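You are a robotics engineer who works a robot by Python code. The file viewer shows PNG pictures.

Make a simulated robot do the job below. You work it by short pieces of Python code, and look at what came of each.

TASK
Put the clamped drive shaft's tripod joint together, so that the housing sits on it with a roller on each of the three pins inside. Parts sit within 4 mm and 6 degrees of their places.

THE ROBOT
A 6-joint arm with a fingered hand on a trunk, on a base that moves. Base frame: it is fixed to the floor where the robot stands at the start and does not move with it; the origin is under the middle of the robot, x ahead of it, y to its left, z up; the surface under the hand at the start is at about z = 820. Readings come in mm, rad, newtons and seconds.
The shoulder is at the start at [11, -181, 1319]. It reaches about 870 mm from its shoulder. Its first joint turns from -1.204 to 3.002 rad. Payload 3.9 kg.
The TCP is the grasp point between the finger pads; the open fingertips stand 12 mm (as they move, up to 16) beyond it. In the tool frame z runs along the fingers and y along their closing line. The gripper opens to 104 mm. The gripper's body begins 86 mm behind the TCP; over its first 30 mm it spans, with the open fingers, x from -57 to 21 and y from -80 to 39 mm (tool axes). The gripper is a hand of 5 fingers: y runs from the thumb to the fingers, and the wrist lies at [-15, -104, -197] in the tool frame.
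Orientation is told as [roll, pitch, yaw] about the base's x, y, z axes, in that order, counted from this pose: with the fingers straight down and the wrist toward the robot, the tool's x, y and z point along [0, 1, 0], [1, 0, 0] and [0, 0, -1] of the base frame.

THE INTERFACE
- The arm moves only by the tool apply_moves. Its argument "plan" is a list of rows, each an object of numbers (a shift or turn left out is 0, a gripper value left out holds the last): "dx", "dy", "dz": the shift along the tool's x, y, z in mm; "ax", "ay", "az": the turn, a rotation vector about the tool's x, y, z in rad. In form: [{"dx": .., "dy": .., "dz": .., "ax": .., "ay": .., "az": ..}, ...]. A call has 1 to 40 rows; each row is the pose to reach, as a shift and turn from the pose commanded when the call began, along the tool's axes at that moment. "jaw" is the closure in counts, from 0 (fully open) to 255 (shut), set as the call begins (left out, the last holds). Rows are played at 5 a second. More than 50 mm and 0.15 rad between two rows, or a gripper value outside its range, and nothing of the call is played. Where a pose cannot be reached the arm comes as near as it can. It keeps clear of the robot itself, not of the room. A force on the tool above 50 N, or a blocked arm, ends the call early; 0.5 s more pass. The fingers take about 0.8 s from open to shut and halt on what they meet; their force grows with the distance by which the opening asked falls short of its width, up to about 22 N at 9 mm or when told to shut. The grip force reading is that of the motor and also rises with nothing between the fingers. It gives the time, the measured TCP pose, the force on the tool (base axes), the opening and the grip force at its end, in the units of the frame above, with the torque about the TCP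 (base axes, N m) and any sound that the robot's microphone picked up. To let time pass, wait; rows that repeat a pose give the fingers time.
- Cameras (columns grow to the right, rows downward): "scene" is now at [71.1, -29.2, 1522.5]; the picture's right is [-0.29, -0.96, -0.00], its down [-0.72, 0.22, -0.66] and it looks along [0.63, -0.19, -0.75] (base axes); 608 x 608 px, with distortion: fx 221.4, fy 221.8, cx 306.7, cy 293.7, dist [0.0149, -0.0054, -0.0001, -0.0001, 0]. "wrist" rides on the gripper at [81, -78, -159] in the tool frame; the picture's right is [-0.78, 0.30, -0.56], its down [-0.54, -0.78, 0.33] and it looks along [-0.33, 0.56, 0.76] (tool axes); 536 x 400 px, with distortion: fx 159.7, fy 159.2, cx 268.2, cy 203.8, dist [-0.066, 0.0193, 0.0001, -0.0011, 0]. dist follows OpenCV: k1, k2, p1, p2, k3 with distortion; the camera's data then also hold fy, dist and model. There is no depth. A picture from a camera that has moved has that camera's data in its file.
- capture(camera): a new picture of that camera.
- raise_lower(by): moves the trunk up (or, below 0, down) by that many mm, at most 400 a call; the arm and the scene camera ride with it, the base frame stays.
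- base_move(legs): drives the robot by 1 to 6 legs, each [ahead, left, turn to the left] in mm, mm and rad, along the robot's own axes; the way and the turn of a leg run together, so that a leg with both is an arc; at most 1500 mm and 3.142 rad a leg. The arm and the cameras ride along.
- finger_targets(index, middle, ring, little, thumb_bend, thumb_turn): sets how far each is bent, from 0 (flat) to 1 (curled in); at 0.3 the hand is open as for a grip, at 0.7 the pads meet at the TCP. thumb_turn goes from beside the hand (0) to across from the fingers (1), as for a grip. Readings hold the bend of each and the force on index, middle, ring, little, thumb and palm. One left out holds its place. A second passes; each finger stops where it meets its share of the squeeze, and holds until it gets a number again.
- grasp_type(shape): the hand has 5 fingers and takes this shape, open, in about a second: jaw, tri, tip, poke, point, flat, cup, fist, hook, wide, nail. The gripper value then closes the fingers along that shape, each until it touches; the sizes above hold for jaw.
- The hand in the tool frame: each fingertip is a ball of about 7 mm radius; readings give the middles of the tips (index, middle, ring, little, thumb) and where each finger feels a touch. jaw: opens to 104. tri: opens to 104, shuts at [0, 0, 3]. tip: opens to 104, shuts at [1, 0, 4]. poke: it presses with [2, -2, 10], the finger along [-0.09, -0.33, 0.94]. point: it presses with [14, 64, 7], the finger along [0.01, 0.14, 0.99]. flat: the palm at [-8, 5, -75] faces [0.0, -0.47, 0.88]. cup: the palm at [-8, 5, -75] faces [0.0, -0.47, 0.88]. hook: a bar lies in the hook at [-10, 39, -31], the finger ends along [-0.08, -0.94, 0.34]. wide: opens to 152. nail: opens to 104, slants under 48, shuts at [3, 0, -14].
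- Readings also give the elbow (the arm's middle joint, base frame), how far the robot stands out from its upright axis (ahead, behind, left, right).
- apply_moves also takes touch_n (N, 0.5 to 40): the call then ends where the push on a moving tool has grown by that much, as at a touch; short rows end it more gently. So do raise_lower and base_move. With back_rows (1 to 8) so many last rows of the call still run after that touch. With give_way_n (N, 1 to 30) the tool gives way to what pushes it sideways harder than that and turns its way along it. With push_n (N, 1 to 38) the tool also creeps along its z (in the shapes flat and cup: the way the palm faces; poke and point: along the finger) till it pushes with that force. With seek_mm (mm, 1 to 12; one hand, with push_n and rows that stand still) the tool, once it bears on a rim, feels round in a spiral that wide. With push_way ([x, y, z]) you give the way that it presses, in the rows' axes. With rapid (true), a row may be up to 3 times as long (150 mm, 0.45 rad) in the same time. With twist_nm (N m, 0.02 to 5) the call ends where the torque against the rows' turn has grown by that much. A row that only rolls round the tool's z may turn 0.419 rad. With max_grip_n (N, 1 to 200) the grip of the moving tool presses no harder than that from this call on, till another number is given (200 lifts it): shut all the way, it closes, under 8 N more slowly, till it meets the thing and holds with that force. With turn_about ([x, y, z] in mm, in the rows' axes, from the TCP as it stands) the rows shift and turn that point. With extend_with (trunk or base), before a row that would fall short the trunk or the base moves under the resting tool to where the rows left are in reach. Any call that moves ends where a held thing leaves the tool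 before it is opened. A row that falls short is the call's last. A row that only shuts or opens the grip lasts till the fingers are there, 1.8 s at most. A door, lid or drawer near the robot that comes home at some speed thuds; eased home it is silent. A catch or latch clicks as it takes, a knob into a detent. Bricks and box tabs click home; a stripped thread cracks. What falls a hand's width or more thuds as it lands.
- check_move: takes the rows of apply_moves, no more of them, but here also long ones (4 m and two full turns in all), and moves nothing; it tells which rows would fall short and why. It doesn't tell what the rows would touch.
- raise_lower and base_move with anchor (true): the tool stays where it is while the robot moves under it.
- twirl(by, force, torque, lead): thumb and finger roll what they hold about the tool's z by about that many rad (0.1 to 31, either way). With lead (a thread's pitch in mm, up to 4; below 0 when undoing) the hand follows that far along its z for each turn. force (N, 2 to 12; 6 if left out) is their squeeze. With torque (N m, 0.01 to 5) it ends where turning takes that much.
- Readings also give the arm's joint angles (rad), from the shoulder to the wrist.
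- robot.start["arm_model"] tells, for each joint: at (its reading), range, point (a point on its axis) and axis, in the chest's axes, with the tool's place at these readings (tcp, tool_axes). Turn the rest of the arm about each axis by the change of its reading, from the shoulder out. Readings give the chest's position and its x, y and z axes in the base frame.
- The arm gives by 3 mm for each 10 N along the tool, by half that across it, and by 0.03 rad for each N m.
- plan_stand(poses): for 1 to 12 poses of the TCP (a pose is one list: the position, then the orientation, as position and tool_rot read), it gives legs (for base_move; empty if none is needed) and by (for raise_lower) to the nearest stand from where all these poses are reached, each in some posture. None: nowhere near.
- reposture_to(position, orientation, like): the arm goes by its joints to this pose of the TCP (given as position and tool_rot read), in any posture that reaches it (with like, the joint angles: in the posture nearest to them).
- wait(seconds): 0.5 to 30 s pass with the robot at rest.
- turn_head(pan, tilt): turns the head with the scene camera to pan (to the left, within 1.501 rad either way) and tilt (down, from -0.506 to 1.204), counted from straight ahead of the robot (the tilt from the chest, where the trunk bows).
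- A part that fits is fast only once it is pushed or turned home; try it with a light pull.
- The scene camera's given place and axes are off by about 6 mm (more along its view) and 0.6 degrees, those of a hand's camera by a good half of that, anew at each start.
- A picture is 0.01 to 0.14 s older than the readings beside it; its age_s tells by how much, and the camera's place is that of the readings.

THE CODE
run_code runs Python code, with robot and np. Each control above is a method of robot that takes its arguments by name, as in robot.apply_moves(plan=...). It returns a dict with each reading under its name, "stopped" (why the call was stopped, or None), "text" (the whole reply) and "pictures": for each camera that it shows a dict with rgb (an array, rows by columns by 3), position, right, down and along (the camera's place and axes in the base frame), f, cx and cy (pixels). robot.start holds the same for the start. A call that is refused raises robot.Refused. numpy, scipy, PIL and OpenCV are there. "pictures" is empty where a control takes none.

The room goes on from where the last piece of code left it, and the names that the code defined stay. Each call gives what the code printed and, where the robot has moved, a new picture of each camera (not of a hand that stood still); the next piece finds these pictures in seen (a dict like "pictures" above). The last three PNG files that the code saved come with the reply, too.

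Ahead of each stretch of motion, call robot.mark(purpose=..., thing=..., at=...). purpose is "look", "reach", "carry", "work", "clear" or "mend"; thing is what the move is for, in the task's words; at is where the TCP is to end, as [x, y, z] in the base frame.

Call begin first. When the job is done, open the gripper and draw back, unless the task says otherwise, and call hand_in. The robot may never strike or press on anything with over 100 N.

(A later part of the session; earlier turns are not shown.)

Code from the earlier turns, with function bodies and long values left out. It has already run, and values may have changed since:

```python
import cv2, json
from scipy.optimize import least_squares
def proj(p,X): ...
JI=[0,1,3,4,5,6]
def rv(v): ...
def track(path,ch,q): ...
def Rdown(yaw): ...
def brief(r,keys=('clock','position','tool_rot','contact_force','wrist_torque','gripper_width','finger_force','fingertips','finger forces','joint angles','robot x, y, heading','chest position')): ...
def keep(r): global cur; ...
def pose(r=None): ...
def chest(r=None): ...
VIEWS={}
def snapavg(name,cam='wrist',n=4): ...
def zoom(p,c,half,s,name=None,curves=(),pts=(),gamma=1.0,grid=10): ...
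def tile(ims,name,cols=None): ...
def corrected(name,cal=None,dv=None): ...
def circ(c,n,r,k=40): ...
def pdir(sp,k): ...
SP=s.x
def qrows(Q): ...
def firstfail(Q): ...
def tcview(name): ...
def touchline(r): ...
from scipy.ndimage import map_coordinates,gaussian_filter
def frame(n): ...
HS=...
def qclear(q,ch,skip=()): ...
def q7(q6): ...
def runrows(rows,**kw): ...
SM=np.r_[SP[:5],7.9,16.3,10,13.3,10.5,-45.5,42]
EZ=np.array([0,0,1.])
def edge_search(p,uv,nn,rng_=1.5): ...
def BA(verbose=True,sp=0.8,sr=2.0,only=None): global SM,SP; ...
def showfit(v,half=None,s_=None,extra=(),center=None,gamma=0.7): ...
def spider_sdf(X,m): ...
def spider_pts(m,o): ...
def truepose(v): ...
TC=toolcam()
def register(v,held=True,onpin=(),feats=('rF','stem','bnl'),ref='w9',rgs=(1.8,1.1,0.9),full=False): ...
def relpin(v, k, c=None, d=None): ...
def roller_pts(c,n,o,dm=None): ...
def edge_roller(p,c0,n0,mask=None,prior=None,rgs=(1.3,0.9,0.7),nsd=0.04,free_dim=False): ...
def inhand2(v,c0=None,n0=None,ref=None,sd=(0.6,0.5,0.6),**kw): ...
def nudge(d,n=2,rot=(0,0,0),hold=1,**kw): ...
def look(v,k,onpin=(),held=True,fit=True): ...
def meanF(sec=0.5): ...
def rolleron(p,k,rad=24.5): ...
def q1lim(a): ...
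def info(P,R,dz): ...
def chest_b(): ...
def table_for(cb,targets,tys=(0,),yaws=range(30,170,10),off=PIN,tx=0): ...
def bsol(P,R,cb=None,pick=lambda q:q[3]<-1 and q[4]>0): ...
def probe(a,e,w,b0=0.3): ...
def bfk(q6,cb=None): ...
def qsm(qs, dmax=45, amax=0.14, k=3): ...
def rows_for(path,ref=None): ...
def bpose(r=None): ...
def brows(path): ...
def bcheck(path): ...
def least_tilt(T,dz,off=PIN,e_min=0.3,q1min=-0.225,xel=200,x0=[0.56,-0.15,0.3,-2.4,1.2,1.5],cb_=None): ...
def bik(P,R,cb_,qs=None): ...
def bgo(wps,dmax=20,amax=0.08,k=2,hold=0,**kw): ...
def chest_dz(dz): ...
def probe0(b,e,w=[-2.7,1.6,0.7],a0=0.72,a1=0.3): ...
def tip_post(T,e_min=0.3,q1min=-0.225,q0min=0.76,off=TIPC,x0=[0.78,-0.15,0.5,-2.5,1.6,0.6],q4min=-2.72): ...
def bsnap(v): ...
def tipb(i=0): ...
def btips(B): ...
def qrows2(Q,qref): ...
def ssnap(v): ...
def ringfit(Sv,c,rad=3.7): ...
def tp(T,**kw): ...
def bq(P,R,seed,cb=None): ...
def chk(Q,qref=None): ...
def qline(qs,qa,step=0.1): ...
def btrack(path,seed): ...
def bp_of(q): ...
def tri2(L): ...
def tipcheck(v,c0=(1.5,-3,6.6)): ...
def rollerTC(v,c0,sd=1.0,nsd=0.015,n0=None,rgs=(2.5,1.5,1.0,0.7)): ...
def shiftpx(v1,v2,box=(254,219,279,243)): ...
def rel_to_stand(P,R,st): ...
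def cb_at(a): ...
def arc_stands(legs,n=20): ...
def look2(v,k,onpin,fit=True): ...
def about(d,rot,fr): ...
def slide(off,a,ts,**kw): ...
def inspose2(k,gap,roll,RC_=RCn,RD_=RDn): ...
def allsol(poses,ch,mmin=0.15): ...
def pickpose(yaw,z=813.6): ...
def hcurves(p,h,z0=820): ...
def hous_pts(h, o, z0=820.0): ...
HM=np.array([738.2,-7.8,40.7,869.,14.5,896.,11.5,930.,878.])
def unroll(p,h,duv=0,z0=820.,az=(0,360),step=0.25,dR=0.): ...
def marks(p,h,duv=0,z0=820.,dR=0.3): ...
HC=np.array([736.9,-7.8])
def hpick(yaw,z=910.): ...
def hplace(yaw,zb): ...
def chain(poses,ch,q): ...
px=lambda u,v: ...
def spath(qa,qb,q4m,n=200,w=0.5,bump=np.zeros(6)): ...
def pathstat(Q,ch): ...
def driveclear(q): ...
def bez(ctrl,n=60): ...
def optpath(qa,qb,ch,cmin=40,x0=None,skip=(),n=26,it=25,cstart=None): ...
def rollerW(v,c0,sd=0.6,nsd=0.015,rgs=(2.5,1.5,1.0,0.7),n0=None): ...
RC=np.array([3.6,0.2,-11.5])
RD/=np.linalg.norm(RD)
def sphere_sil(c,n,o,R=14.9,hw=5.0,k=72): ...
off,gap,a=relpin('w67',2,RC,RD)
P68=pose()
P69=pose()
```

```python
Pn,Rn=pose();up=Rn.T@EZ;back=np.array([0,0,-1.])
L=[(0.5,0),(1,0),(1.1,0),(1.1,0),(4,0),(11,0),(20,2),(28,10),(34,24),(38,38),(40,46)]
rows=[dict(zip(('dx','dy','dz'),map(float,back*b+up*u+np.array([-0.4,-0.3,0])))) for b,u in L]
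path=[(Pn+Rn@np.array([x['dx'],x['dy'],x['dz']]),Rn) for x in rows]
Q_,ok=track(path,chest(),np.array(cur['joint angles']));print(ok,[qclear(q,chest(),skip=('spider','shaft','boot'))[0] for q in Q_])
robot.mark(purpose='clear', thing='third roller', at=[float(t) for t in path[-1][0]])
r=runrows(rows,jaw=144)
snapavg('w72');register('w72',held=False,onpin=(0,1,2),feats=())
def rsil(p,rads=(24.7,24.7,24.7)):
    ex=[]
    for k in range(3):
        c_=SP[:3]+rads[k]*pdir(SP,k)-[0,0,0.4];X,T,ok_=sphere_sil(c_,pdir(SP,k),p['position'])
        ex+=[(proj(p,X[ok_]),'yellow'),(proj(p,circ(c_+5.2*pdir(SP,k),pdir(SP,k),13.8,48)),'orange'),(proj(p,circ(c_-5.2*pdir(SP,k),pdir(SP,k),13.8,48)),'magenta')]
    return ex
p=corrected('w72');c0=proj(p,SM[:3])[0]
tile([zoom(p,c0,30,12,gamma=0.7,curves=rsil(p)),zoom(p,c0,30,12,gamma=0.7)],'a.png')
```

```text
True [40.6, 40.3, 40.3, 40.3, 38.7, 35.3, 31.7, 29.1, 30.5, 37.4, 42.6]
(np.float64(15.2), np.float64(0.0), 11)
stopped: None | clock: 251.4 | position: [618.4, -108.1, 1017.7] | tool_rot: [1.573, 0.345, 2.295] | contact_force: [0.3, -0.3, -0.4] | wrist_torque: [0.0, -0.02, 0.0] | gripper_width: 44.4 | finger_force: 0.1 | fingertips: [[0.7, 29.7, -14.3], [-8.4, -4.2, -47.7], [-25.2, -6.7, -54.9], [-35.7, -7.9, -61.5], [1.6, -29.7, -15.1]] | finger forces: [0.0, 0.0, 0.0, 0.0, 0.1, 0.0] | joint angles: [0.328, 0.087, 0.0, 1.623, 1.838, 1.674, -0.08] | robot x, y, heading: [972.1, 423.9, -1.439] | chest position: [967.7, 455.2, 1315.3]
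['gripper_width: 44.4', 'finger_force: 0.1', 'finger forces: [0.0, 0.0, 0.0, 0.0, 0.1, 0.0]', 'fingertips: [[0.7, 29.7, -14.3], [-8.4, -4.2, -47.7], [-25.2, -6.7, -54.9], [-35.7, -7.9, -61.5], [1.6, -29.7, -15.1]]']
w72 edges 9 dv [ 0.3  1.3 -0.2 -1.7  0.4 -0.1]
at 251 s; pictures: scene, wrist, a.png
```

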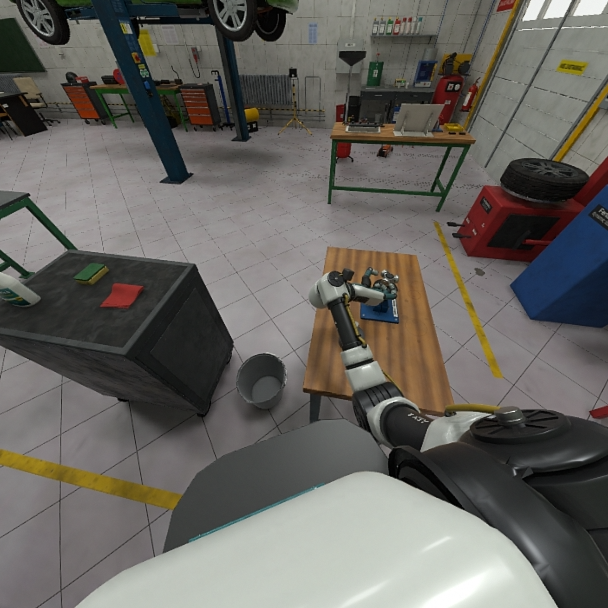

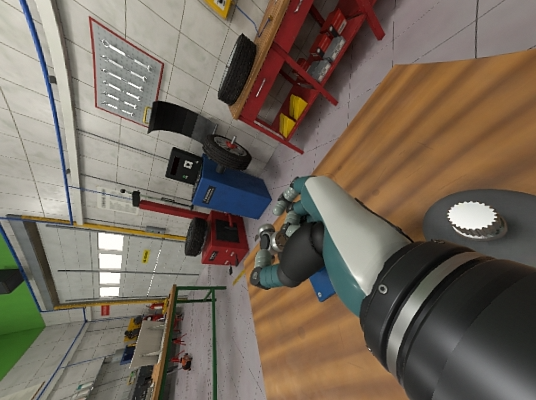

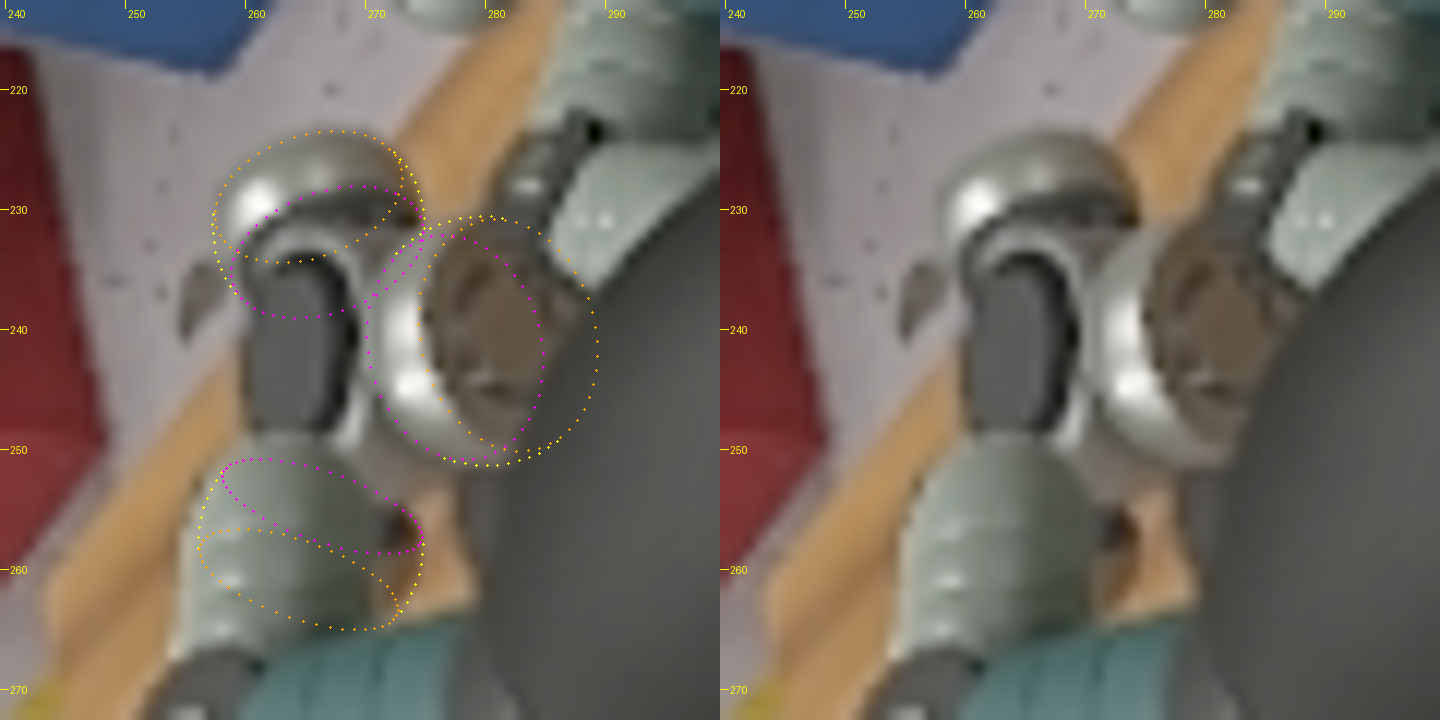

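```python
ch=chest();qn7=np.array(cur['joint angles'])
ZG=906.
def hpick(yaw,z=ZG): return np.r_[HC,z],Rdown(yaw)
def hplace(yaw,zb): return np.r_[SP[:2],zb+ZG-820],Rdown(yaw+9.4)
for dzt in (0,35):
  chh=(ch[0]+[0,0,dzt],ch[1])
  for y in range(-200,61,20):
    for q,m in allsol([hpick(y)],chh,0.1)[0]:
        Q,mm=chain([hpick(y),hpick(y,ZG+60),hpick(y,ZG+130),(np.r_[(HC+SP[:2])/2,ZG+195],Rdown(y+5)),hplace(y,1005),hplace(y,940)],chh,q)
        if Q is not None and mm>0.05: print(dzt,y,round(mm,2),Q[0][JI].round(2),Q[3][JI].round(2),Q[4][JI].round(2),Q[5][JI].round(2),qclear(Q[0],chh,skip=('housing','stem')))
```

```text
0 -100 0.14 [-0.09  0.18  2.11 -0.05 -1.4   0.38] [ 0.3   0.8   2.16  0.63 -1.71  0.58] [ 0.47  0.83  1.75  0.72 -1.52  0.25] [ 0.35  0.78  1.7   0.67 -1.38  0.23] (81.0, 'table', 0)
0 -80 0.23 [-0.13  0.38  2.14  0.3  -1.32  0.17] [ 0.21  1.06  2.12  1.   -1.41  0.36] [ 0.5   0.9   1.66  1.01 -1.48 -0.11] [ 0.39  0.85  1.61  0.97 -1.35 -0.16] (81.0, 'table', 0)
0 -60 0.27 [-0.14  0.57  2.11  0.66 -1.24 -0.09] [ 0.26  1.12  2.01  1.29 -1.35 -0.04] [ 0.63  0.87  1.49  1.19 -1.59 -0.52] [ 0.52  0.84  1.44  1.17 -1.47 -0.59] (81.0, 'table', 0)
0 -40 0.29 [-0.04  0.84  1.65 -1.86  1.09  2.35] [ 0.48  1.    1.42 -1.68  1.55  2.28] [ 0.87  0.86  0.8  -1.96  1.72  1.8 ] [ 0.77  0.83  0.75 -1.94  1.61  1.72] (81.0, 'table', 0)
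0 -40 0.21 [-0.08  0.68  2.04  0.98 -1.26 -0.44] [ 0.41  1.02  1.86  1.47 -1.54 -0.46] [ 0.81  0.8   1.25  1.23 -1.8  -0.93] [ 0.71  0.77  1.2   1.21 -1.68 -1.02] (81.0, 'table', 0)
35 -100 0.1 [-0.12  0.16  2.02 -0.07 -1.28  0.38] [ 0.22  0.77  2.13  0.56 -1.63  0.55] [ 0.4   0.8   1.73  0.7  -1.44  0.24] [ 0.31  0.74  1.65  0.63 -1.31  0.2 ] (81.0, 'table', 0)
35 -80 0.24 [-0.15  0.34  2.05  0.27 -1.22  0.12] [ 0.15  1.01  2.1   0.92 -1.36  0.33] [ 0.44  0.88  1.64  0.99 -1.4  -0.13] [ 0.35  0.81  1.57  0.94 -1.29 -0.2 ] (81.0, 'table', 0)
35 -60 0.32 [-0.14  0.5   2.03  0.62 -1.18 -0.18] [ 0.19  1.08  2.    1.23 -1.29 -0.07] [ 0.56  0.86  1.47  1.18 -1.52 -0.56] [ 0.48  0.8   1.4   1.15 -1.41 -0.64] (81.0, 'table', 0)
35 -40 0.34 [-0.04  0.76  1.57 -1.89  1.06  2.26] [ 0.4   0.99  1.41 -1.68  1.48  2.23] [ 0.81  0.84  0.78 -1.94  1.66  1.76] [ 0.74  0.8   0.69 -1.94  1.55  1.65] (81.0, 'table', 0)
35 -40 0.27 [-0.08  0.6   1.95  0.94 -1.24 -0.54] [ 0.34  1.    1.85  1.43 -1.48 -0.5 ] [ 0.75  0.79  1.23  1.23 -1.73 -0.97] [ 0.67  0.74  1.15  1.19 -1.63 -1.08] (81.0, 'table', 0)
35 -20 0.05 [ 0.04  0.61  1.84  1.15 -1.42 -0.91] [ 0.51  0.87  1.67  1.49 -1.76 -0.86] [ 0.98  0.68  0.91  1.1  -1.95 -1.41] [ 0.94  0.65  0.78  1.04 -1.84 -1.54] (81.0, 'table', 0)
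at 251 s; pictures: none, as the robot has not moved
```

```python
YH=-60;ZG=910.
def hgrasp(z): R=Rdown(YH);return np.r_[HC,z]-1.0*R[:,1],R
Qh,m=chain([hgrasp(ZG),hgrasp(965),hgrasp(995)],ch,q7([-0.14,0.57,2.11,0.66,-1.24,-0.09]));print(m,[q[JI].round(2) for q in Qh])
HS_nail=HS.copy()
HS=np.r_[HS_nail[3:],[[9,33,4,8],[-9,33,4,8],[0,-34,3,8],[9,42,-20,10],[-9,42,-20,10],[0,-48,-15,12]]]
qa=np.array(cur['joint angles'])[JI];print(qclear(q7(qa),ch),qclear(Qh[2],ch))
ctrl=optpath(qa,Qh[2][JI],ch,cmin=45)
Q=bez(ctrl,100);P,L,A=pathstat(Q,ch);print(np.round(ctrl,2),L,A,[qclear(q7(q),ch) for q in Q[::9]])
print(np.c_[Q[::11],P[::11]].round(2))
Qr=qsm(list(bez(ctrl,60)[1:])+[Qh[1][JI]],dmax=35,amax=0.13,k=3);print(len(Qr),firstfail(Qr));print(np.round(Qr,2)[:,3:])
```

```text
0.3235237012446367 [array([-0.14,  0.59,  2.12,  0.66, -1.24, -0.08]), array([-0.11,  0.74,  2.24,  0.75, -1.3 ,  0.07]), array([-0.09,  0.84,  2.29,  0.82, -1.3 ,  0.16])]
(18.3, 'spider', 25) (54.1, 'stem', 24)
[[ 0.33  0.09  1.62  1.84  1.67 -0.08]
 [ 0.04  0.    2.07  1.54  0.53 -0.54]
 [-0.23  1.09  1.76  1.18  0.13  0.15]
 [-0.09  0.84  2.29  0.82 -1.3   0.16]] 428 3.49 [(18.3, 'spider', 25), (46.5, 'spider', 28), (57.1, 'spider', 10), (48.0, 'stem', 21), (45.6, 'stem', 21), (61.8, 'stem', 21), (91.5, 'stem', 21), (111.3, 'spider', 19), (93.7, 'stem', 3), (64.3, 'stem', 29), (45.2, 'stem', 26), (54.1, 'stem', 24)]
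[[   0.33    0.09    1.62    1.84    1.67   -0.08  622.9  -107.68 1019.39]
 [   0.23    0.1     1.75    1.74    1.32   -0.19  639.34 -142.1  1069.54]
 [   0.14    0.18    1.83    1.63    1.     -0.23  656.9  -158.03 1112.73]
 [   0.06    0.3     1.88    1.52    0.71   -0.22  682.64 -164.81 1135.86]
 [  -0.01    0.45    1.91    1.41    0.43   -0.17  713.53 -164.75 1133.15]
 [  -0.07    0.6     1.94    1.29    0.15   -0.09  740.56 -155.93 1106.85]
 [  -0.11    0.74    1.98    1.17   -0.15   -0.01  755.52 -135.95 1066.59]
 [  -0.13    0.83    2.04    1.06   -0.48    0.07  756.04 -104.05 1025.96]
 [  -0.12    0.88    2.14    0.94   -0.86    0.13  746.72  -60.9   998.5 ]
 [  -0.09    0.84    2.29    0.82   -1.3     0.16  736.42   -6.94  995.01]]
30 (None, 'ok')
[[ 1.83  1.64 -0.09]
 [ 1.81  1.56 -0.12]
 [ 1.77  1.44 -0.16]
 [ 1.74  1.33 -0.19]
 [ 1.71  1.23 -0.21]
 [ 1.67  1.12 -0.22]
 [ 1.64  1.03 -0.23]
 [ 1.6   0.93 -0.23]
 [ 1.57  0.84 -0.23]
 [ 1.53  0.75 -0.23]
 [ 1.5   0.66 -0.21]
 [ 1.46  0.57 -0.2 ]
 [ 1.43  0.48 -0.18]
 [ 1.39  0.39 -0.16]
 [ 1.35  0.3  -0.14]
 [ 1.32  0.21 -0.11]
 [ 1.28  0.12 -0.09]
 [ 1.24  0.03 -0.06]
 [ 1.2  -0.07 -0.03]
 [ 1.17 -0.17 -0.  ]
 [ 1.13 -0.28  0.03]
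 [ 1.09 -0.39  0.05]
 [ 1.05 -0.51  0.08]
 [ 1.   -0.64  0.1 ]
 [ 0.96 -0.78  0.12]
 [ 0.92 -0.93  0.14]
 [ 0.87 -1.1   0.15]
 [ 0.81 -1.22  0.13]
 [ 0.78 -1.29  0.1 ]
 [ 0.75 -1.3   0.07]]
at 251 s; pictures: scene, wrist
```

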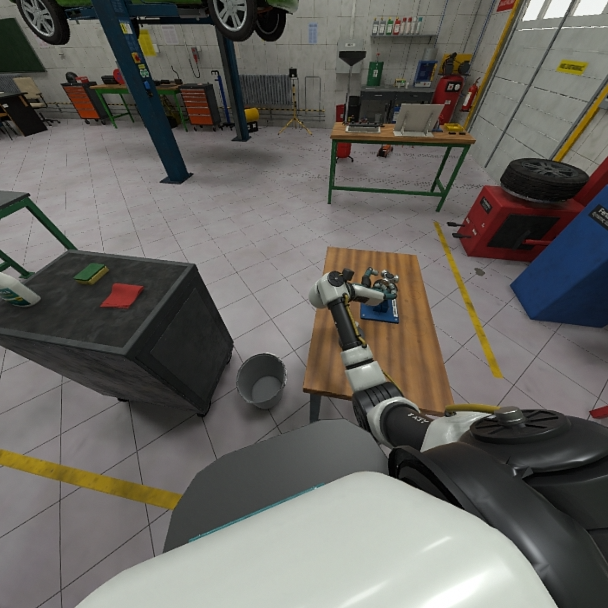

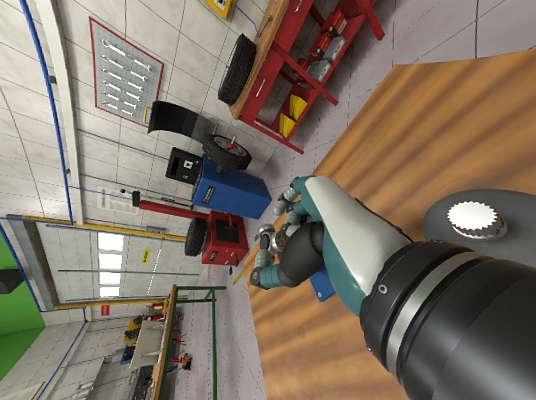

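```python
robot.mark(purpose='reach', thing='housing', at=[float(t) for t in hgrasp(ZG)[0]])
def blendrows(Qr,goal):
    rows=qrows(Qr);Pm,Rm=pose();path=[(Pm+Rm@np.array([x['dx'],x['dy'],x['dz']]),Rm@rv([x['ax'],x['ay'],x['az']])) for x in rows]
    dP=goal[0]-path[-1][0];dA=cv2.Rodrigues(goal[1]@path[-1][1].T)[0].ravel();print('end corr',dP.round(1),dA.round(3));n_=len(path)
    w=np.clip((np.arange(1,n_+1)/n_-0.65)/0.35,0,1)
    return rows_for([(P_+dP*w[i],rv(dA*w[i])@R_) for i,(P_,R_) in enumerate(path)])
r=runrows(blendrows(Qr,hgrasp(965)));ok=r['stopped'] is None and 'out of reach' not in r['text'];print(ok)
if ok: r=keep(robot.grasp_type(shape='tri'));brief(r)
snapavg('w73');snapavg('s73','scene');p=corrected('w73');S=corrected('s73')
tile([zoom(p,proj(p,np.r_[HC,870])[0],48,7,gamma=0.7,curves=hcurves(p,HM)),zoom(S,proj(S,SP[:3])[0],24,14,gamma=0.7,curves=rsil(S))],'z.png')
```

```text
end corr [4.4 0.4 1.5] [-0.002  0.001  0.001]
(np.float64(20.8), np.float64(0.129), 30)
stopped: None | clock: 258.5 | position: [735.2, -11.1, 965.2] | tool_rot: [-0.004, -0.003, -1.053] | contact_force: [0.1, -0.1, -0.9] | wrist_torque: [0.02, 0.01, 0.01] | gripper_width: 44.4 | finger_force: 0.1 | fingertips: [[0.7, 29.7, -14.3], [-8.4, -4.2, -47.7], [-25.2, -6.7, -54.9], [-35.7, -7.9, -61.5], [1.6, -29.7, -15.1]] | finger forces: [0.0, 0.0, 0.0, 0.0, 0.1, 0.0] | joint angles: [-0.087, 0.686, 0.0, 2.238, 0.719, -1.34, 0.054] | robot x, y, heading: [972.1, 423.9, -1.439] | chest position: [965.8, 455.5, 1315.1]
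['gripper_width: 44.4', 'finger_force: 0.1', 'finger forces: [0.0, 0.0, 0.0, 0.0, 0.1, 0.0]', 'fingertips: [[0.7, 29.7, -14.3], [-8.4, -4.2, -47.7], [-25.2, -6.7, -54.9], [-35.7, -7.9, -61.5], [1.6, -29.7, -15.1]]']
True
stopped: None | clock: 259.4 | position: [735.2, -11.0, 965.2] | tool_rot: [-0.004, -0.003, -1.053] | contact_force: [-0.6, -0.3, 0.0] | wrist_torque: [-0.04, 0.0, -0.02] | gripper_width: 95.6 | finger_force: 0.1 | fingertips: [[8.0, 56.4, 4.4], [-9.4, 51.8, 4.6], [-25.2, -6.7, -54.9], [-35.7, -7.9, -61.5], [1.1, -57.9, 1.9]] | finger forces: [0.0, 0.0, 0.0, 0.0, 0.0, 0.1] | joint angles: [-0.089, 0.686, 0.0, 2.238, 0.719, -1.34, 0.054] | robot x, y, heading: [972.1, 423.9, -1.439] | chest position: [965.8, 455.5, 1315.1]
at 260 s; pictures: scene, wrist, z.png
```

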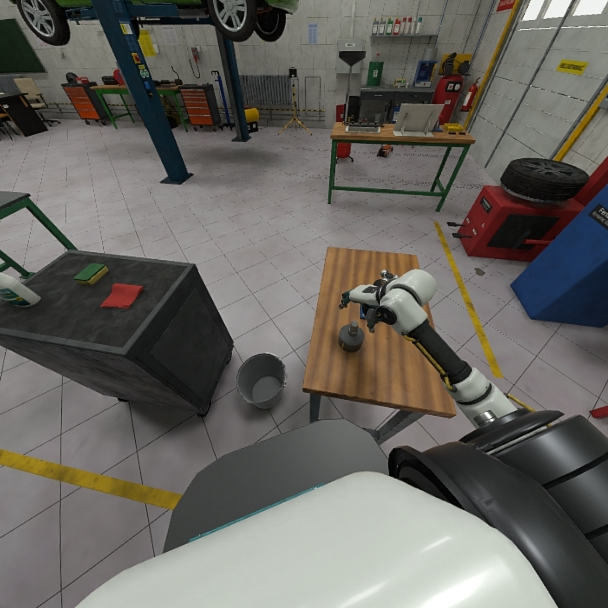

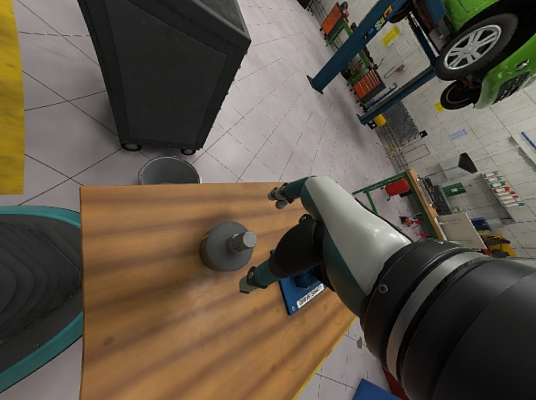

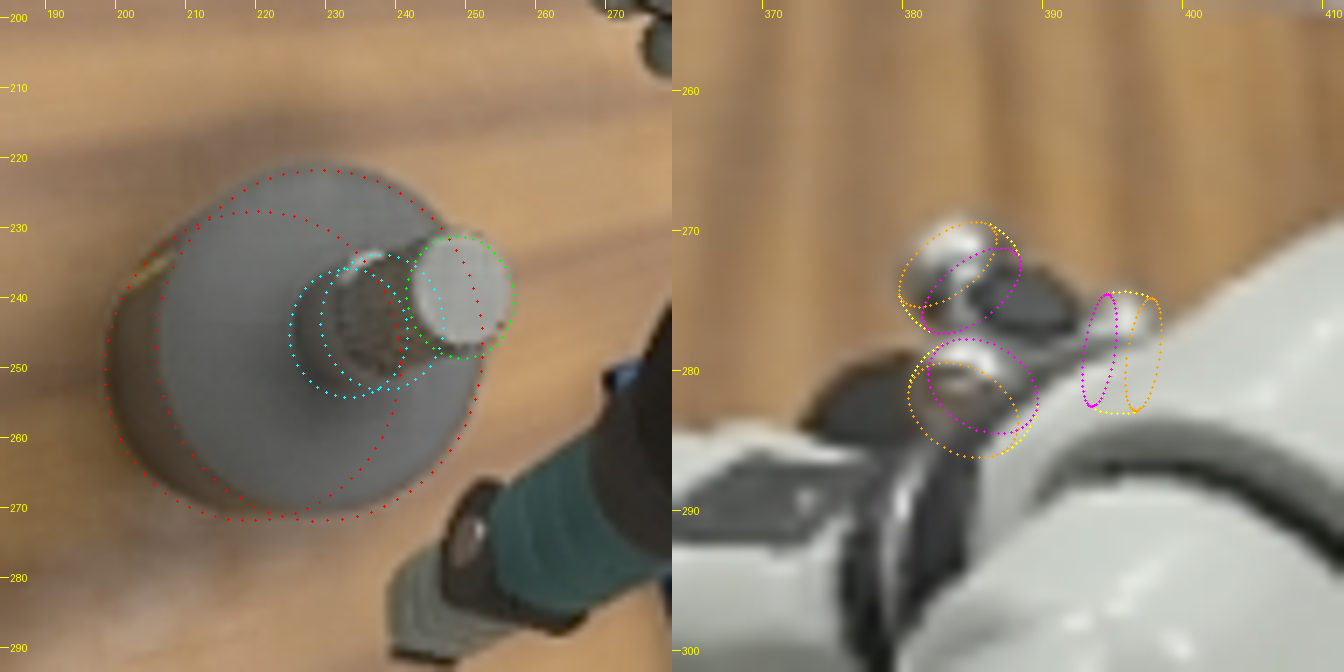

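```python
HR,HH,HSR,HST=40.7,47.8,11.74,110.95
def hpts(c,n,o,dm=None):
    # c: middle of the rim plane, n: axis toward the stem
    R_,H_,r_,T_=dm if dm is not None else (HR,HH,HSR,HST)
    n=n/np.linalg.norm(n);v=o-c;v=v-n*(v@n);D=np.linalg.norm(v);e1=v/D;e2=np.cross(n,e1);b=np.arccos(min(R_/D,0.99))
    ring=lambda t:(np.cos(t)[:,None]*e1+np.sin(t)[:,None]*e2,-np.sin(t)[:,None]*e1+np.cos(t)[:,None]*e2)
    P=[];T=[];K=[]
    e,t=ring(np.linspace(-b+0.08,b-0.08,40));P.append(c+e*R_);T.append(t);K+=[0]*40
    e,t=ring(np.linspace(-np.pi,np.pi,90,endpoint=False));P.append(c+e*R_+n*H_);T.append(t);K+=[1]*90
    for s_ in (-1,1):
        e,t=ring(np.array([s_*b]));P.append(c+e*R_+np.linspace(5,H_-5,8)[:,None]*n);T.append(np.tile(n,(8,1)));K+=[2]*8
    e,t=ring(np.linspace(-np.pi,np.pi,28,endpoint=False));P.append(c+e*(r_-0.5)+n*T_);T.append(t);K+=[3]*28
    return np.concatenate(P),np.concatenate(T),np.array(K)
def hself(X,K,c,n,o):
    D=o-X;D/=np.linalg.norm(D,axis=1,keepdims=True);Y=X[:,None]+D[:,None]*np.arange(3,170,2.)[None,:,None]-c
    z=Y@n;rr=np.linalg.norm(Y-z[...,None]*n,axis=-1)
    return (((rr<16.5)&(z>50)&(z<78))|((rr<14)&(z>50)&(z<113))).any(1)&(K!=3)
def hfit(p,c0,n0,sdc=(3,3,1),sdn=0.02,mask=None,rgs=(2.5,1.5,1.0,0.8),use=(0,1,2,3),free=False,show=True):
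    c0=np.array(c0,float);a_,b_,n0=frame(np.array(n0,float));x=np.zeros(9);dm0=np.array([HR,HH,HSR,HST]);o=p['position']
    def un(x): n=n0+a_*x[3]*.02+b_*x[4]*.02;return c0+x[:3],n/np.linalg.norm(n),dm0+x[5:]
    for rg in rgs:
        c,n,dm=un(x);X,T,K=hpts(c,n,o,dm);uv=proj(p,X);t=proj(p,X+T*0.2)-uv;t/=np.linalg.norm(t,axis=1,keepdims=True);nn=np.c_[-t[:,1],t[:,0]]
        vis=~hself(X,K,c,n,o)&np.isin(K,use)&(uv[:,0]>4)&(uv[:,1]>4)&(uv[:,0]<p['rgb'].shape[1]-5)&(uv[:,1]<p['rgb'].shape[0]-5)
        if mask is not None: vis&=~mask(X,uv)
        i=np.where(vis)[0];off_,g=edge_search(p,uv[i],nn[i],rg);k=g>7;i=i[k];m=uv[i]+off_[k,None]*nn[i];w_=np.minimum(g[k]/25,1)
        def res(x):
            c,n,dm=un(x);return np.r_[((proj(p,hpts(c,n,o,dm)[0][i])-m)*nn[i]).sum(1)*w_/0.4,x[:3]/np.array(sdc),x[3:5]*.02/sdn,x[5:]/(0.5 if free else 1e-3)]
        s=least_squares(res,x,loss='soft_l1');x=s.x
    c,n,dm=un(x);sd=np.sqrt(np.diag(np.linalg.inv(s.jac.T@s.jac)))
    print('housing',c.round(2),n.round(4),dm.round(2),len(i),'sd',sd[:3].round(2),(sd[3:5]*.02).round(3))
    X=hpts(c,n,o,dm)[0];uv=proj(p,X);h=int(np.ptp(uv,axis=0).max()/2)+5
    return c,n,zoom(p,(uv.min(0)+uv.max(0))/2,h,max(4,340//h),gamma=0.7,curves=[(uv[i],'red'),(m,'cyan')])
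Pm,Rm=pose();p=tcview('w73')
c,n,im=hfit(p,Rm.T@(np.r_[HC,820]-Pm),Rm.T@EZ,sdc=(3,3,0.7),sdn=0.004,free=True);print('stem at grip height',c+n*86,'world',Pm+Rm@c)
im.save('z.png')
```

```text
housing [  1.96  -0.75 145.2 ] [-0.002  0.002 -1.   ] [ 40.97  47.87  11.12 110.77] 151 sd [0.27 0.26 0.67] [0.003 0.002]
stem at grip height [ 1.776 -0.585 59.203] world [736.243 -10.043 819.989]
at 260 s; pictures: z.png
```

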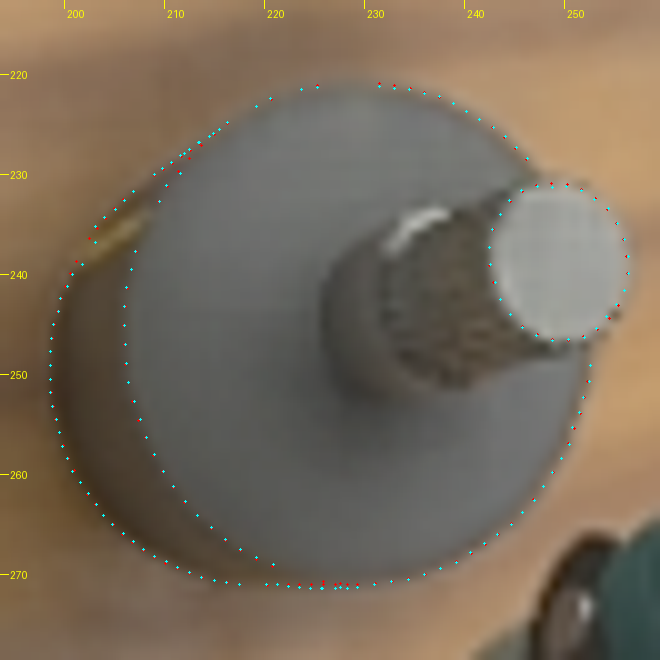

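```python
HR,HH,HSR,HST=40.9,47.85,11.15,110.8
rows=[dict(dx=1.8*f,dy=-1.6*f,dz=z) for f,z in ((0.3,3),(0.7,10),(1,21),(1,33),(1,44),(1,52),(1,55.2),(1,55.2))]
r=runrows(rows,jaw=145,max_grip_n=200)
def trimask(v):
    t=VIEWS[v]['tips'];o=TC['position']
    S=[np.r_[t[i],9.5] for i in (0,1,4)]
    for i,b_ in ((0,[9,45,-45]),(1,[-9,45,-45]),(4,[0,-50,-25])):
        for a_ in (0.25,0.5,0.75,1): S.append(np.r_[t[i]*(1-a_)+np.array(b_)*a_,13])
    S+=[np.r_[h[:3],h[3]+3] for h in HS_nail[5:24]]
    def m(X,uv):
        D=X-o;Ln=np.linalg.norm(D,axis=1);D=D/Ln[:,None];occ=np.zeros(len(X),bool)
        for s_ in S:
            tt=D@(s_[:3]-o);occ|=(np.linalg.norm(o+D*tt[:,None]-s_[:3],axis=1)<s_[3])&(tt<Ln+5)
        return occ
    return m
snapavg('w74');Pm,Rm=pose();p=tcview('w74')
c,n,im=hfit(p,np.array([0,1,Pm[2]-820]),Rm.T@EZ,sdc=(3,3,0.7),sdn=0.004,mask=trimask('w74'));print('stem at grip height',c+n*86,'world',Pm+Rm@c)
im.save('z.png')
```

```text
(np.float64(12.0), np.float64(0.0), 8)
stopped: None | clock: 261.3 | position: [738.1, -7.6, 907.7] | tool_rot: [-0.004, -0.003, -1.053] | contact_force: [1.3, 0.0, 0.2] | wrist_torque: [0.01, 0.01, -0.03] | gripper_width: 43.6 | finger_force: 0.0 | fingertips: [[9.0, 29.4, 4.7], [-9.3, 28.8, 2.6], [-25.2, -6.7, -54.9], [-35.7, -7.9, -61.5], [-0.9, -29.4, 3.1]] | finger forces: [0.1, 0.0, 0.0, 0.0, 0.1, 0.0] | joint angles: [-0.131, 0.548, 0.0, 2.129, 0.628, -1.265, -0.087] | robot x, y, heading: [972.1, 423.9, -1.439] | chest position: [966.0, 455.6, 1315.1]
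['gripper_width: 43.6', 'finger_force: 0.0', 'finger forces: [0.1, 0.0, 0.0, 0.0, 0.1, 0.0]', 'fingertips: [[9.0, 29.4, 4.7], [-9.3, 28.8, 2.6], [-25.2, -6.7, -54.9], [-35.7, -7.9, -61.5], [-0.9, -29.4, 3.1]]']
housing [-0.4   0.65 87.94] [-0.     0.003 -1.   ] [ 40.9   47.85  11.15 110.8 ] 121 sd [0.16 0.16 0.4 ] [0.002 0.002]
stem at grip height [-0.437  0.872  1.938] world [737.894  -8.765 819.766]
at 261 s; pictures: scene, wrist, z.png
```

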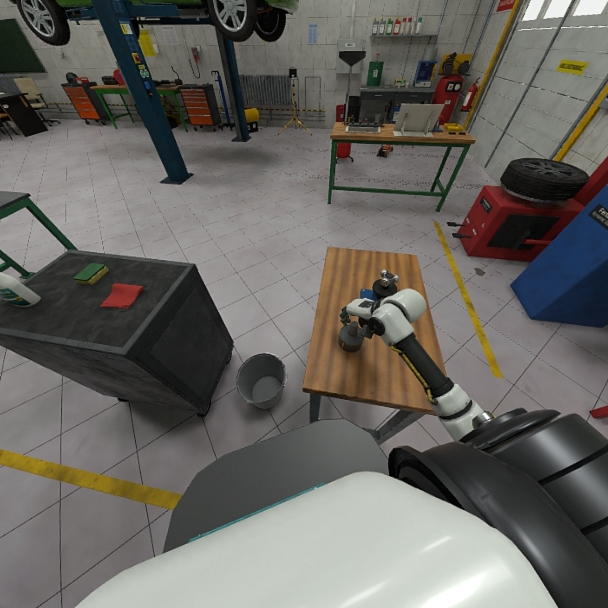

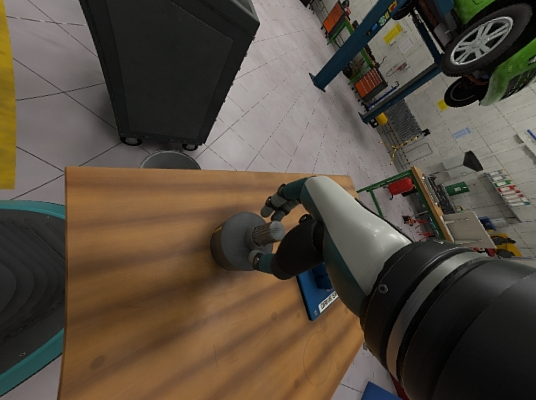

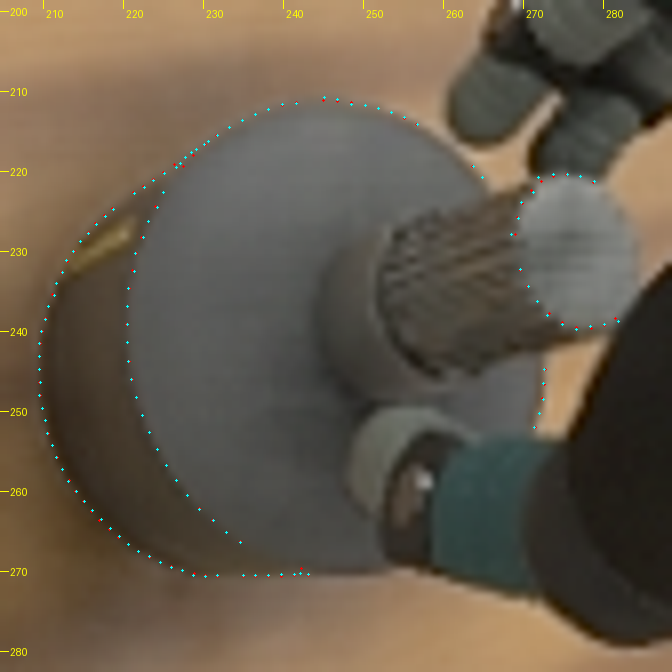

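```python
def markaz(p,c,n,ref,az0,span=22,dR=0.3,show=False):
    n=n/np.linalg.norm(n);e1=ref-n*(ref@n);e1/=np.linalg.norm(e1);e2=np.cross(n,e1)
    A=np.radians(np.arange(az0-span,az0+span,0.2));Z=np.linspace(10,36,30)
    X=c+(HR+dR)*(np.cos(A)[None,:,None]*e1+np.sin(A)[None,:,None]*e2)+Z[:,None,None]*n
    uv=proj(p,X.reshape(-1,3)).reshape(len(Z),len(A),2);I=p['rgb'].astype(float)
    f=np.stack([map_coordinates(I[...,k],[uv[...,1],uv[...,0]],order=3) for k in range(3)],-1)
    y=((f[...,0]+f[...,1])/2-f[...,2]).mean(0);lum=f[...,1].mean(0);Ad=np.degrees(A);out=[]
    for sig in (lum,y):
        i0=np.argmax(sig*np.exp(-(Ad-az0)**2/(2*14**2))*(np.abs(Ad-az0)<10));sl=np.abs(Ad-Ad[i0])<9
        s=least_squares(lambda x:x[0]+x[1]*(Ad[sl]-x[3])+x[2]*np.exp(-np.abs((Ad[sl]-x[3])/x[4])**2.5)-sig[sl],[sig[sl].min(),0,np.ptp(sig[sl]),Ad[i0],3.5]);out.append(round(s.x[3],2))
    return out
# azimuth about the housing's axis, counted from the tool's x as seen from above
azx=np.degrees(np.arctan2(Rm[1,0],Rm[0,0]));print('tool x az',azx,'expected',31.9-azx,'measured',markaz(p,c,n,np.array([1.,0,0]),31.9-azx))
HC0,HN0=c.copy(),n.copy()
r=keep(robot.apply_moves(plan=[{}]*5,jaw=255,max_grip_n=200));print(r['stopped'],r['position'],r['contact_force'],touchline(r))
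snapavg('w75');p=tcview('w75');c,n,im=hfit(p,HC0,HN0,sdc=(3,3,0.5),sdn=0.02,mask=trimask('w75'));print('mark',markaz(p,c,n,np.array([1.,0,0]),31.9-azx));im.save('z.png')
```

```text
tool x az 29.666856620734567 expected 2.2331433792654316 measured [np.float64(2.13), np.float64(2.3)]
None [738.1, -7.4, 907.7] [0.3, 0.7, -0.4] ['mean force: [0.13, -0.11, -0.02]', 'gripper_width: 17.6', 'finger_force: 15.5', 'finger forces: [6.6, 7.2, 0.1, 0.0, 13.3, 0.0]', 'fingertips: [[8.6, 14.4, 4.5], [-10.5, 13.5, 3.3], [-25.0, -6.6, -63.7], [-35.9, -7.3, -67.9], [-1.8, -17.6, 2.7]]', 'touch: [[5.6, 9.5, 4.5], [-5.3, 10.2, 8.0], -, -, [0.4, -12.2, 2.4]]']
housing [-0.47  0.65 87.9 ] [-0.001  0.004 -1.   ] [ 40.9   47.85  11.15 110.8 ] 118 sd [0.16 0.16 0.4 ] [0.003 0.003]
mark [np.float64(2.23), np.float64(2.39)]
at 264 s; pictures: scene, wrist, z.png
```

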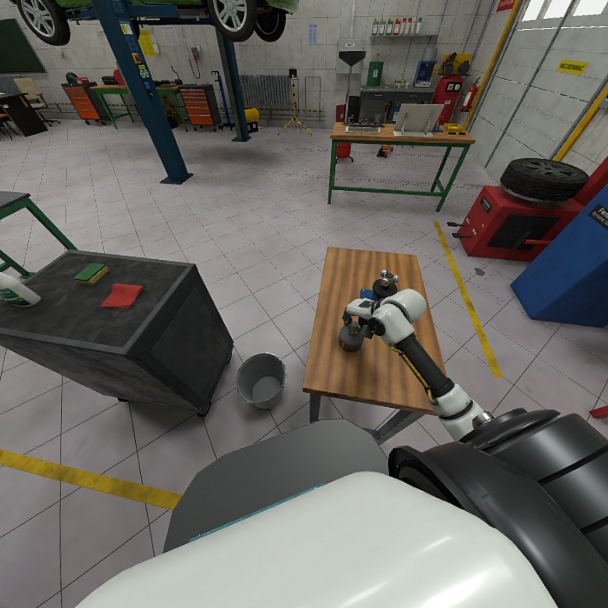

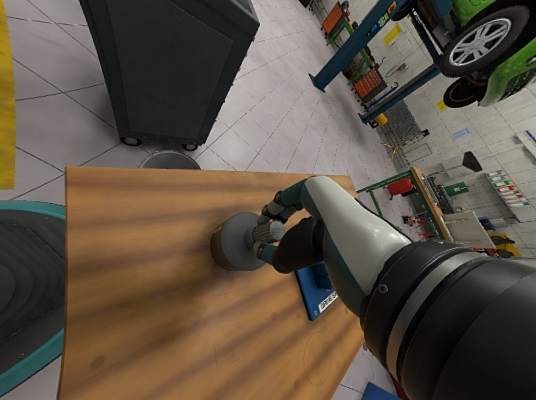

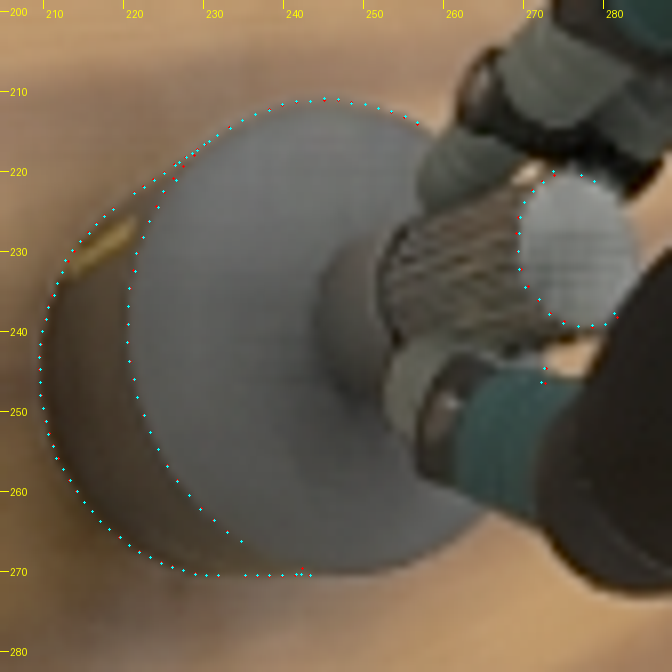

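```python
robot.mark(purpose='carry', thing='housing onto the tripod', at=[float(SP[0]),float(SP[1]),1030.])
r=runrows([dict(dz=-1.5),dict(dz=-4.),dict(dz=-7.),dict(dz=-10.),dict(dz=-12.),dict(dz=-12.),dict(dz=-12.),dict(dz=-12.)])
def hsnap(v,c0,n0,sdz=1.5,sdn=0.03):
    snapavg(v);p=tcview(v);c,n,im=hfit(p,c0,n0,sdc=(3,3,sdz),sdn=sdn,mask=trimask(v));mk=markaz(p,c,n,np.array([1.,0,0]),2.2);Pm,Rm=pose()
    print('mark',mk,'| world rim centre',(Pm+Rm@c).round(2),'axis',(Rm@n).round(4));im.save('z.png');return c,n,np.mean(mk)
c,n,mk=hsnap('w76',HC0,HN0)
```

```text
(np.float64(3.0), np.float64(0.0), 8)
stopped: None | clock: 265.6 | position: [736.4, -8.1, 916.1] | tool_rot: [-0.002, -0.002, -1.053] | contact_force: [0.1, 0.1, -13.2] | wrist_torque: [-0.02, 0.0, -0.02] | gripper_width: 14.3 | finger_force: 22.0 | fingertips: [[9.8, 14.2, 4.4], [-10.1, 13.2, 2.8], [-24.8, -4.3, -66.5], [-37.3, -4.8, -69.9], [-1.2, -15.4, 1.3]] | finger forces: [10.7, 8.9, 0.0, 0.1, 17.0, 0.0] | joint angles: [-0.127, 0.565, 0.0, 2.15, 0.637, -1.281, -0.066] | robot x, y, heading: [972.1, 423.9, -1.439] | chest position: [965.1, 455.2, 1316.3]
['mean force: [-0.25, 0.18, -13.23]', 'gripper_width: 14.3', 'finger_force: 22.0', 'finger forces: [10.7, 8.9, 0.0, 0.1, 17.0, 0.0]', 'fingertips: [[9.8, 14.2, 4.4], [-10.1, 13.2, 2.8], [-24.8, -4.3, -66.5], [-37.3, -4.8, -69.9], [-1.2, -15.4, 1.3]]', 'touch: [[8.1, 10.2, 4.2], [-7.2, 9.7, 3.8], -, -, [-1.0, -11.0, 2.1]]']
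housing [ 0.76  1.6  94.76] [ 0.001 -0.    -1.   ] [ 40.9   47.85  11.15 110.8 ] 122 sd [0.17 0.17 0.62] [0.003 0.003]
mark [np.float64(3.97), np.float64(4.24)] | world rim centre [737.78  -9.37 821.34] axis [0.001 0.003 1.   ]
at 266 s; pictures: scene, wrist, z.png
```

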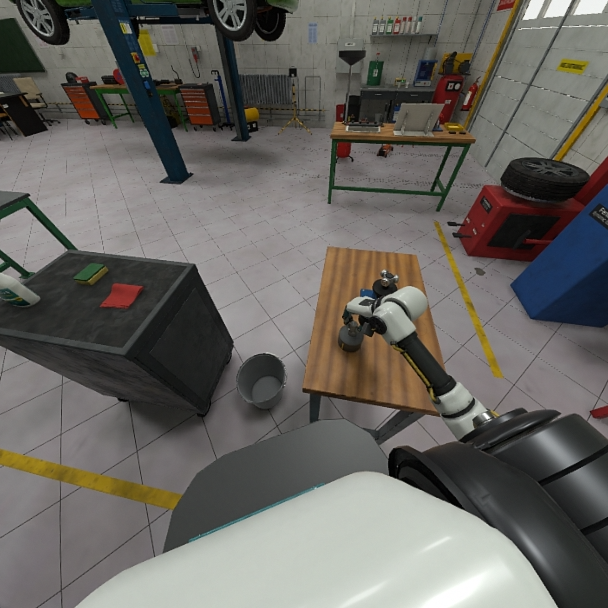

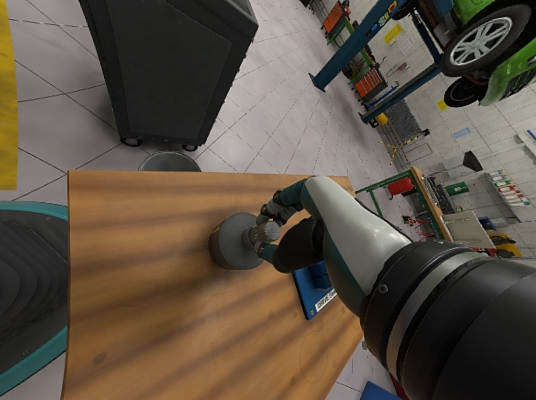

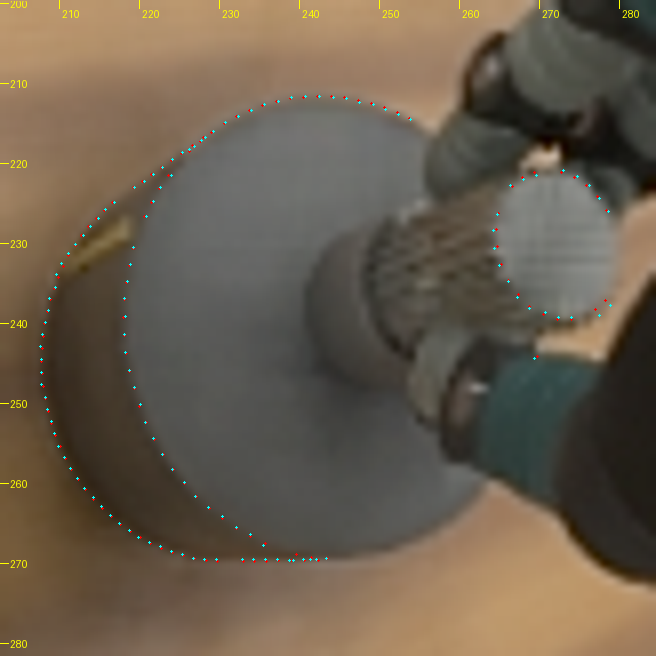

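```python
c76,n76,_=hfit(tcview('w76'),c,n,sdc=(3,3,3),sdn=0.02,mask=trimask('w76'))
r=runrows([dict(dz=-float(z)) for z in (0.7,1.6,2.6,3.6,4.5,5,5,5,5)])
c,n,mk=hsnap('w77',c76,n76,sdz=3)
```

```text
housing [ 0.66  1.68 95.39] [ 0.002  0.003 -1.   ] [ 40.9   47.85  11.15 110.8 ] 127 sd [0.17 0.16 0.55] [0.003 0.003]
(np.float64(1.0), np.float64(0.0), 9)
stopped: None | clock: 268.3 | position: [737.8, -5.9, 925.8] | tool_rot: [-0.002, -0.002, -1.053] | contact_force: [-0.7, 0.0, -14.0] | wrist_torque: [0.01, -0.02, -0.01] | gripper_width: 13.5 | finger_force: 22.0 | fingertips: [[10.0, 15.3, 5.2], [-10.0, 12.2, 3.0], [-24.8, -4.3, -66.5], [-37.3, -4.8, -69.9], [0.2, -15.7, 2.5]] | finger forces: [14.0, 8.7, 0.0, 0.0, 17.8, 0.0] | joint angles: [-0.127, 0.586, 0.0, 2.175, 0.648, -1.293, -0.04] | robot x, y, heading: [972.1, 423.9, -1.439] | chest position: [965.1, 454.9, 1316.3]
['mean force: [-0.16, 0.01, -13.62]', 'gripper_width: 13.5', 'finger_force: 22.0', 'finger forces: [14.0, 8.7, 0.0, 0.0, 17.8, 0.0]', 'fingertips: [[10.0, 15.3, 5.2], [-10.0, 12.2, 3.0], [-24.8, -4.3, -66.5], [-37.3, -4.8, -69.9], [0.2, -15.7, 2.5]]', 'touch: [[8.1, 11.0, 3.9], [-6.9, 8.7, 4.9], -, -, [-0.1, -10.9, 3.0]]']
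housing [  1.7    1.62 103.57] [ 0.005  0.002 -1.   ] [ 40.9   47.85  11.15 110.8 ] 128 sd [0.18 0.17 0.59] [0.003 0.003]
mark [np.float64(1.36), np.float64(1.55)] | world rim centre [740.    -6.75 822.23] axis [0.006 0.003 1.   ]
at 268 s; pictures: scene, wrist, z.png
```

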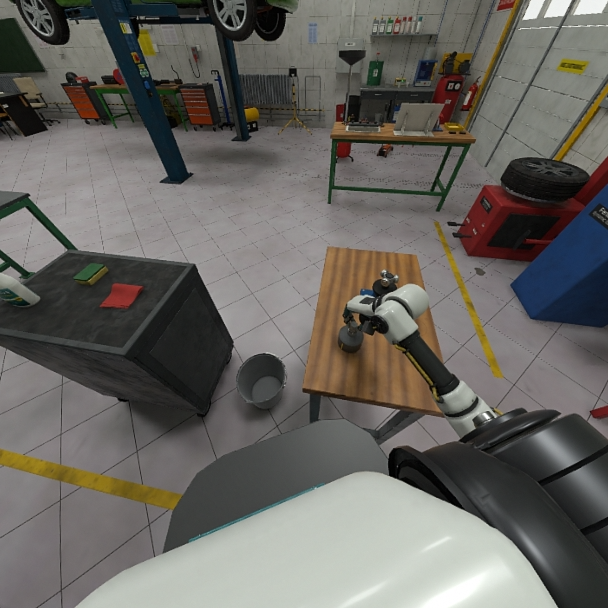

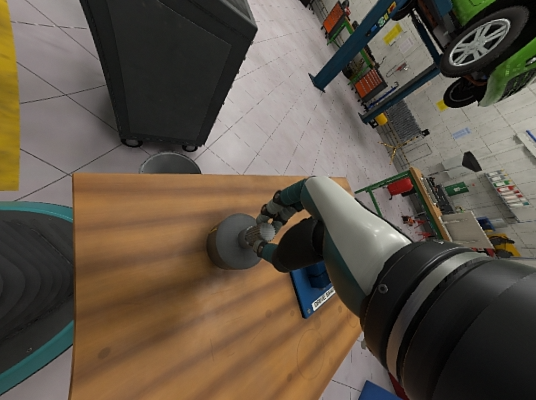

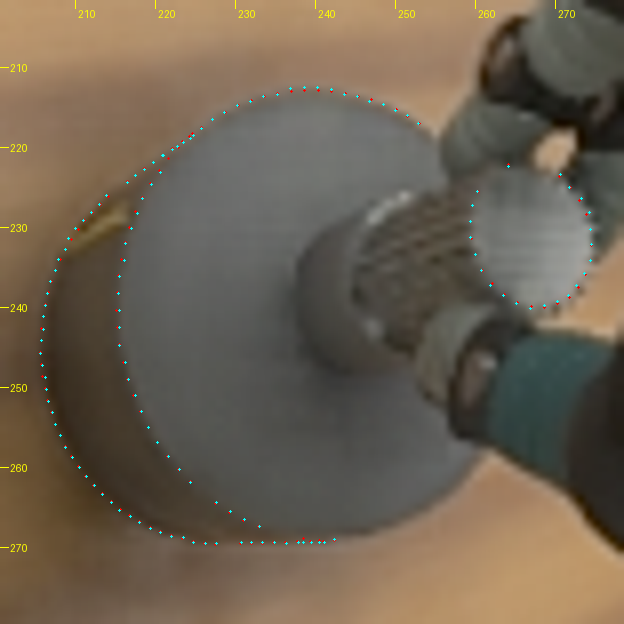

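```python
r=keep(robot.wait(seconds=1.5));print(r['position'],touchline(r))
c,n,mk=hsnap('w78',c,n,sdz=3)
print(shiftpx('w77','w78',box=(204,210,252,272)))
```

```text
[737.9, -5.9, 925.9] ['mean force: [-0.26, 0.06, -14.32]', 'gripper_width: 13.5', 'finger_force: 21.9', 'finger forces: [15.1, 11.1, 0.0, 0.1, 18.5, 0.0]', 'fingertips: [[9.2, 14.6, 3.9], [-10.0, 12.2, 3.0], [-24.8, -4.3, -66.5], [-37.3, -4.8, -69.9], [0.2, -15.7, 2.5]]', 'touch: [[6.6, 11.6, 4.4], [-6.1, 8.3, 5.8], -, -, [-0.2, -11.4, 2.9]]']
housing [  1.55   1.58 103.99] [ 0.004  0.003 -1.   ] [ 40.9   47.85  11.15 110.8 ] 126 sd [0.18 0.16 0.59] [0.003 0.003]
mark [np.float64(1.21), np.float64(1.45)] | world rim centre [739.95  -6.8  821.91] axis [0.006 0.002 1.   ]
(0.992, array([0.  , 0.05]))
at 270 s; pictures: scene, wrist, z.png
```

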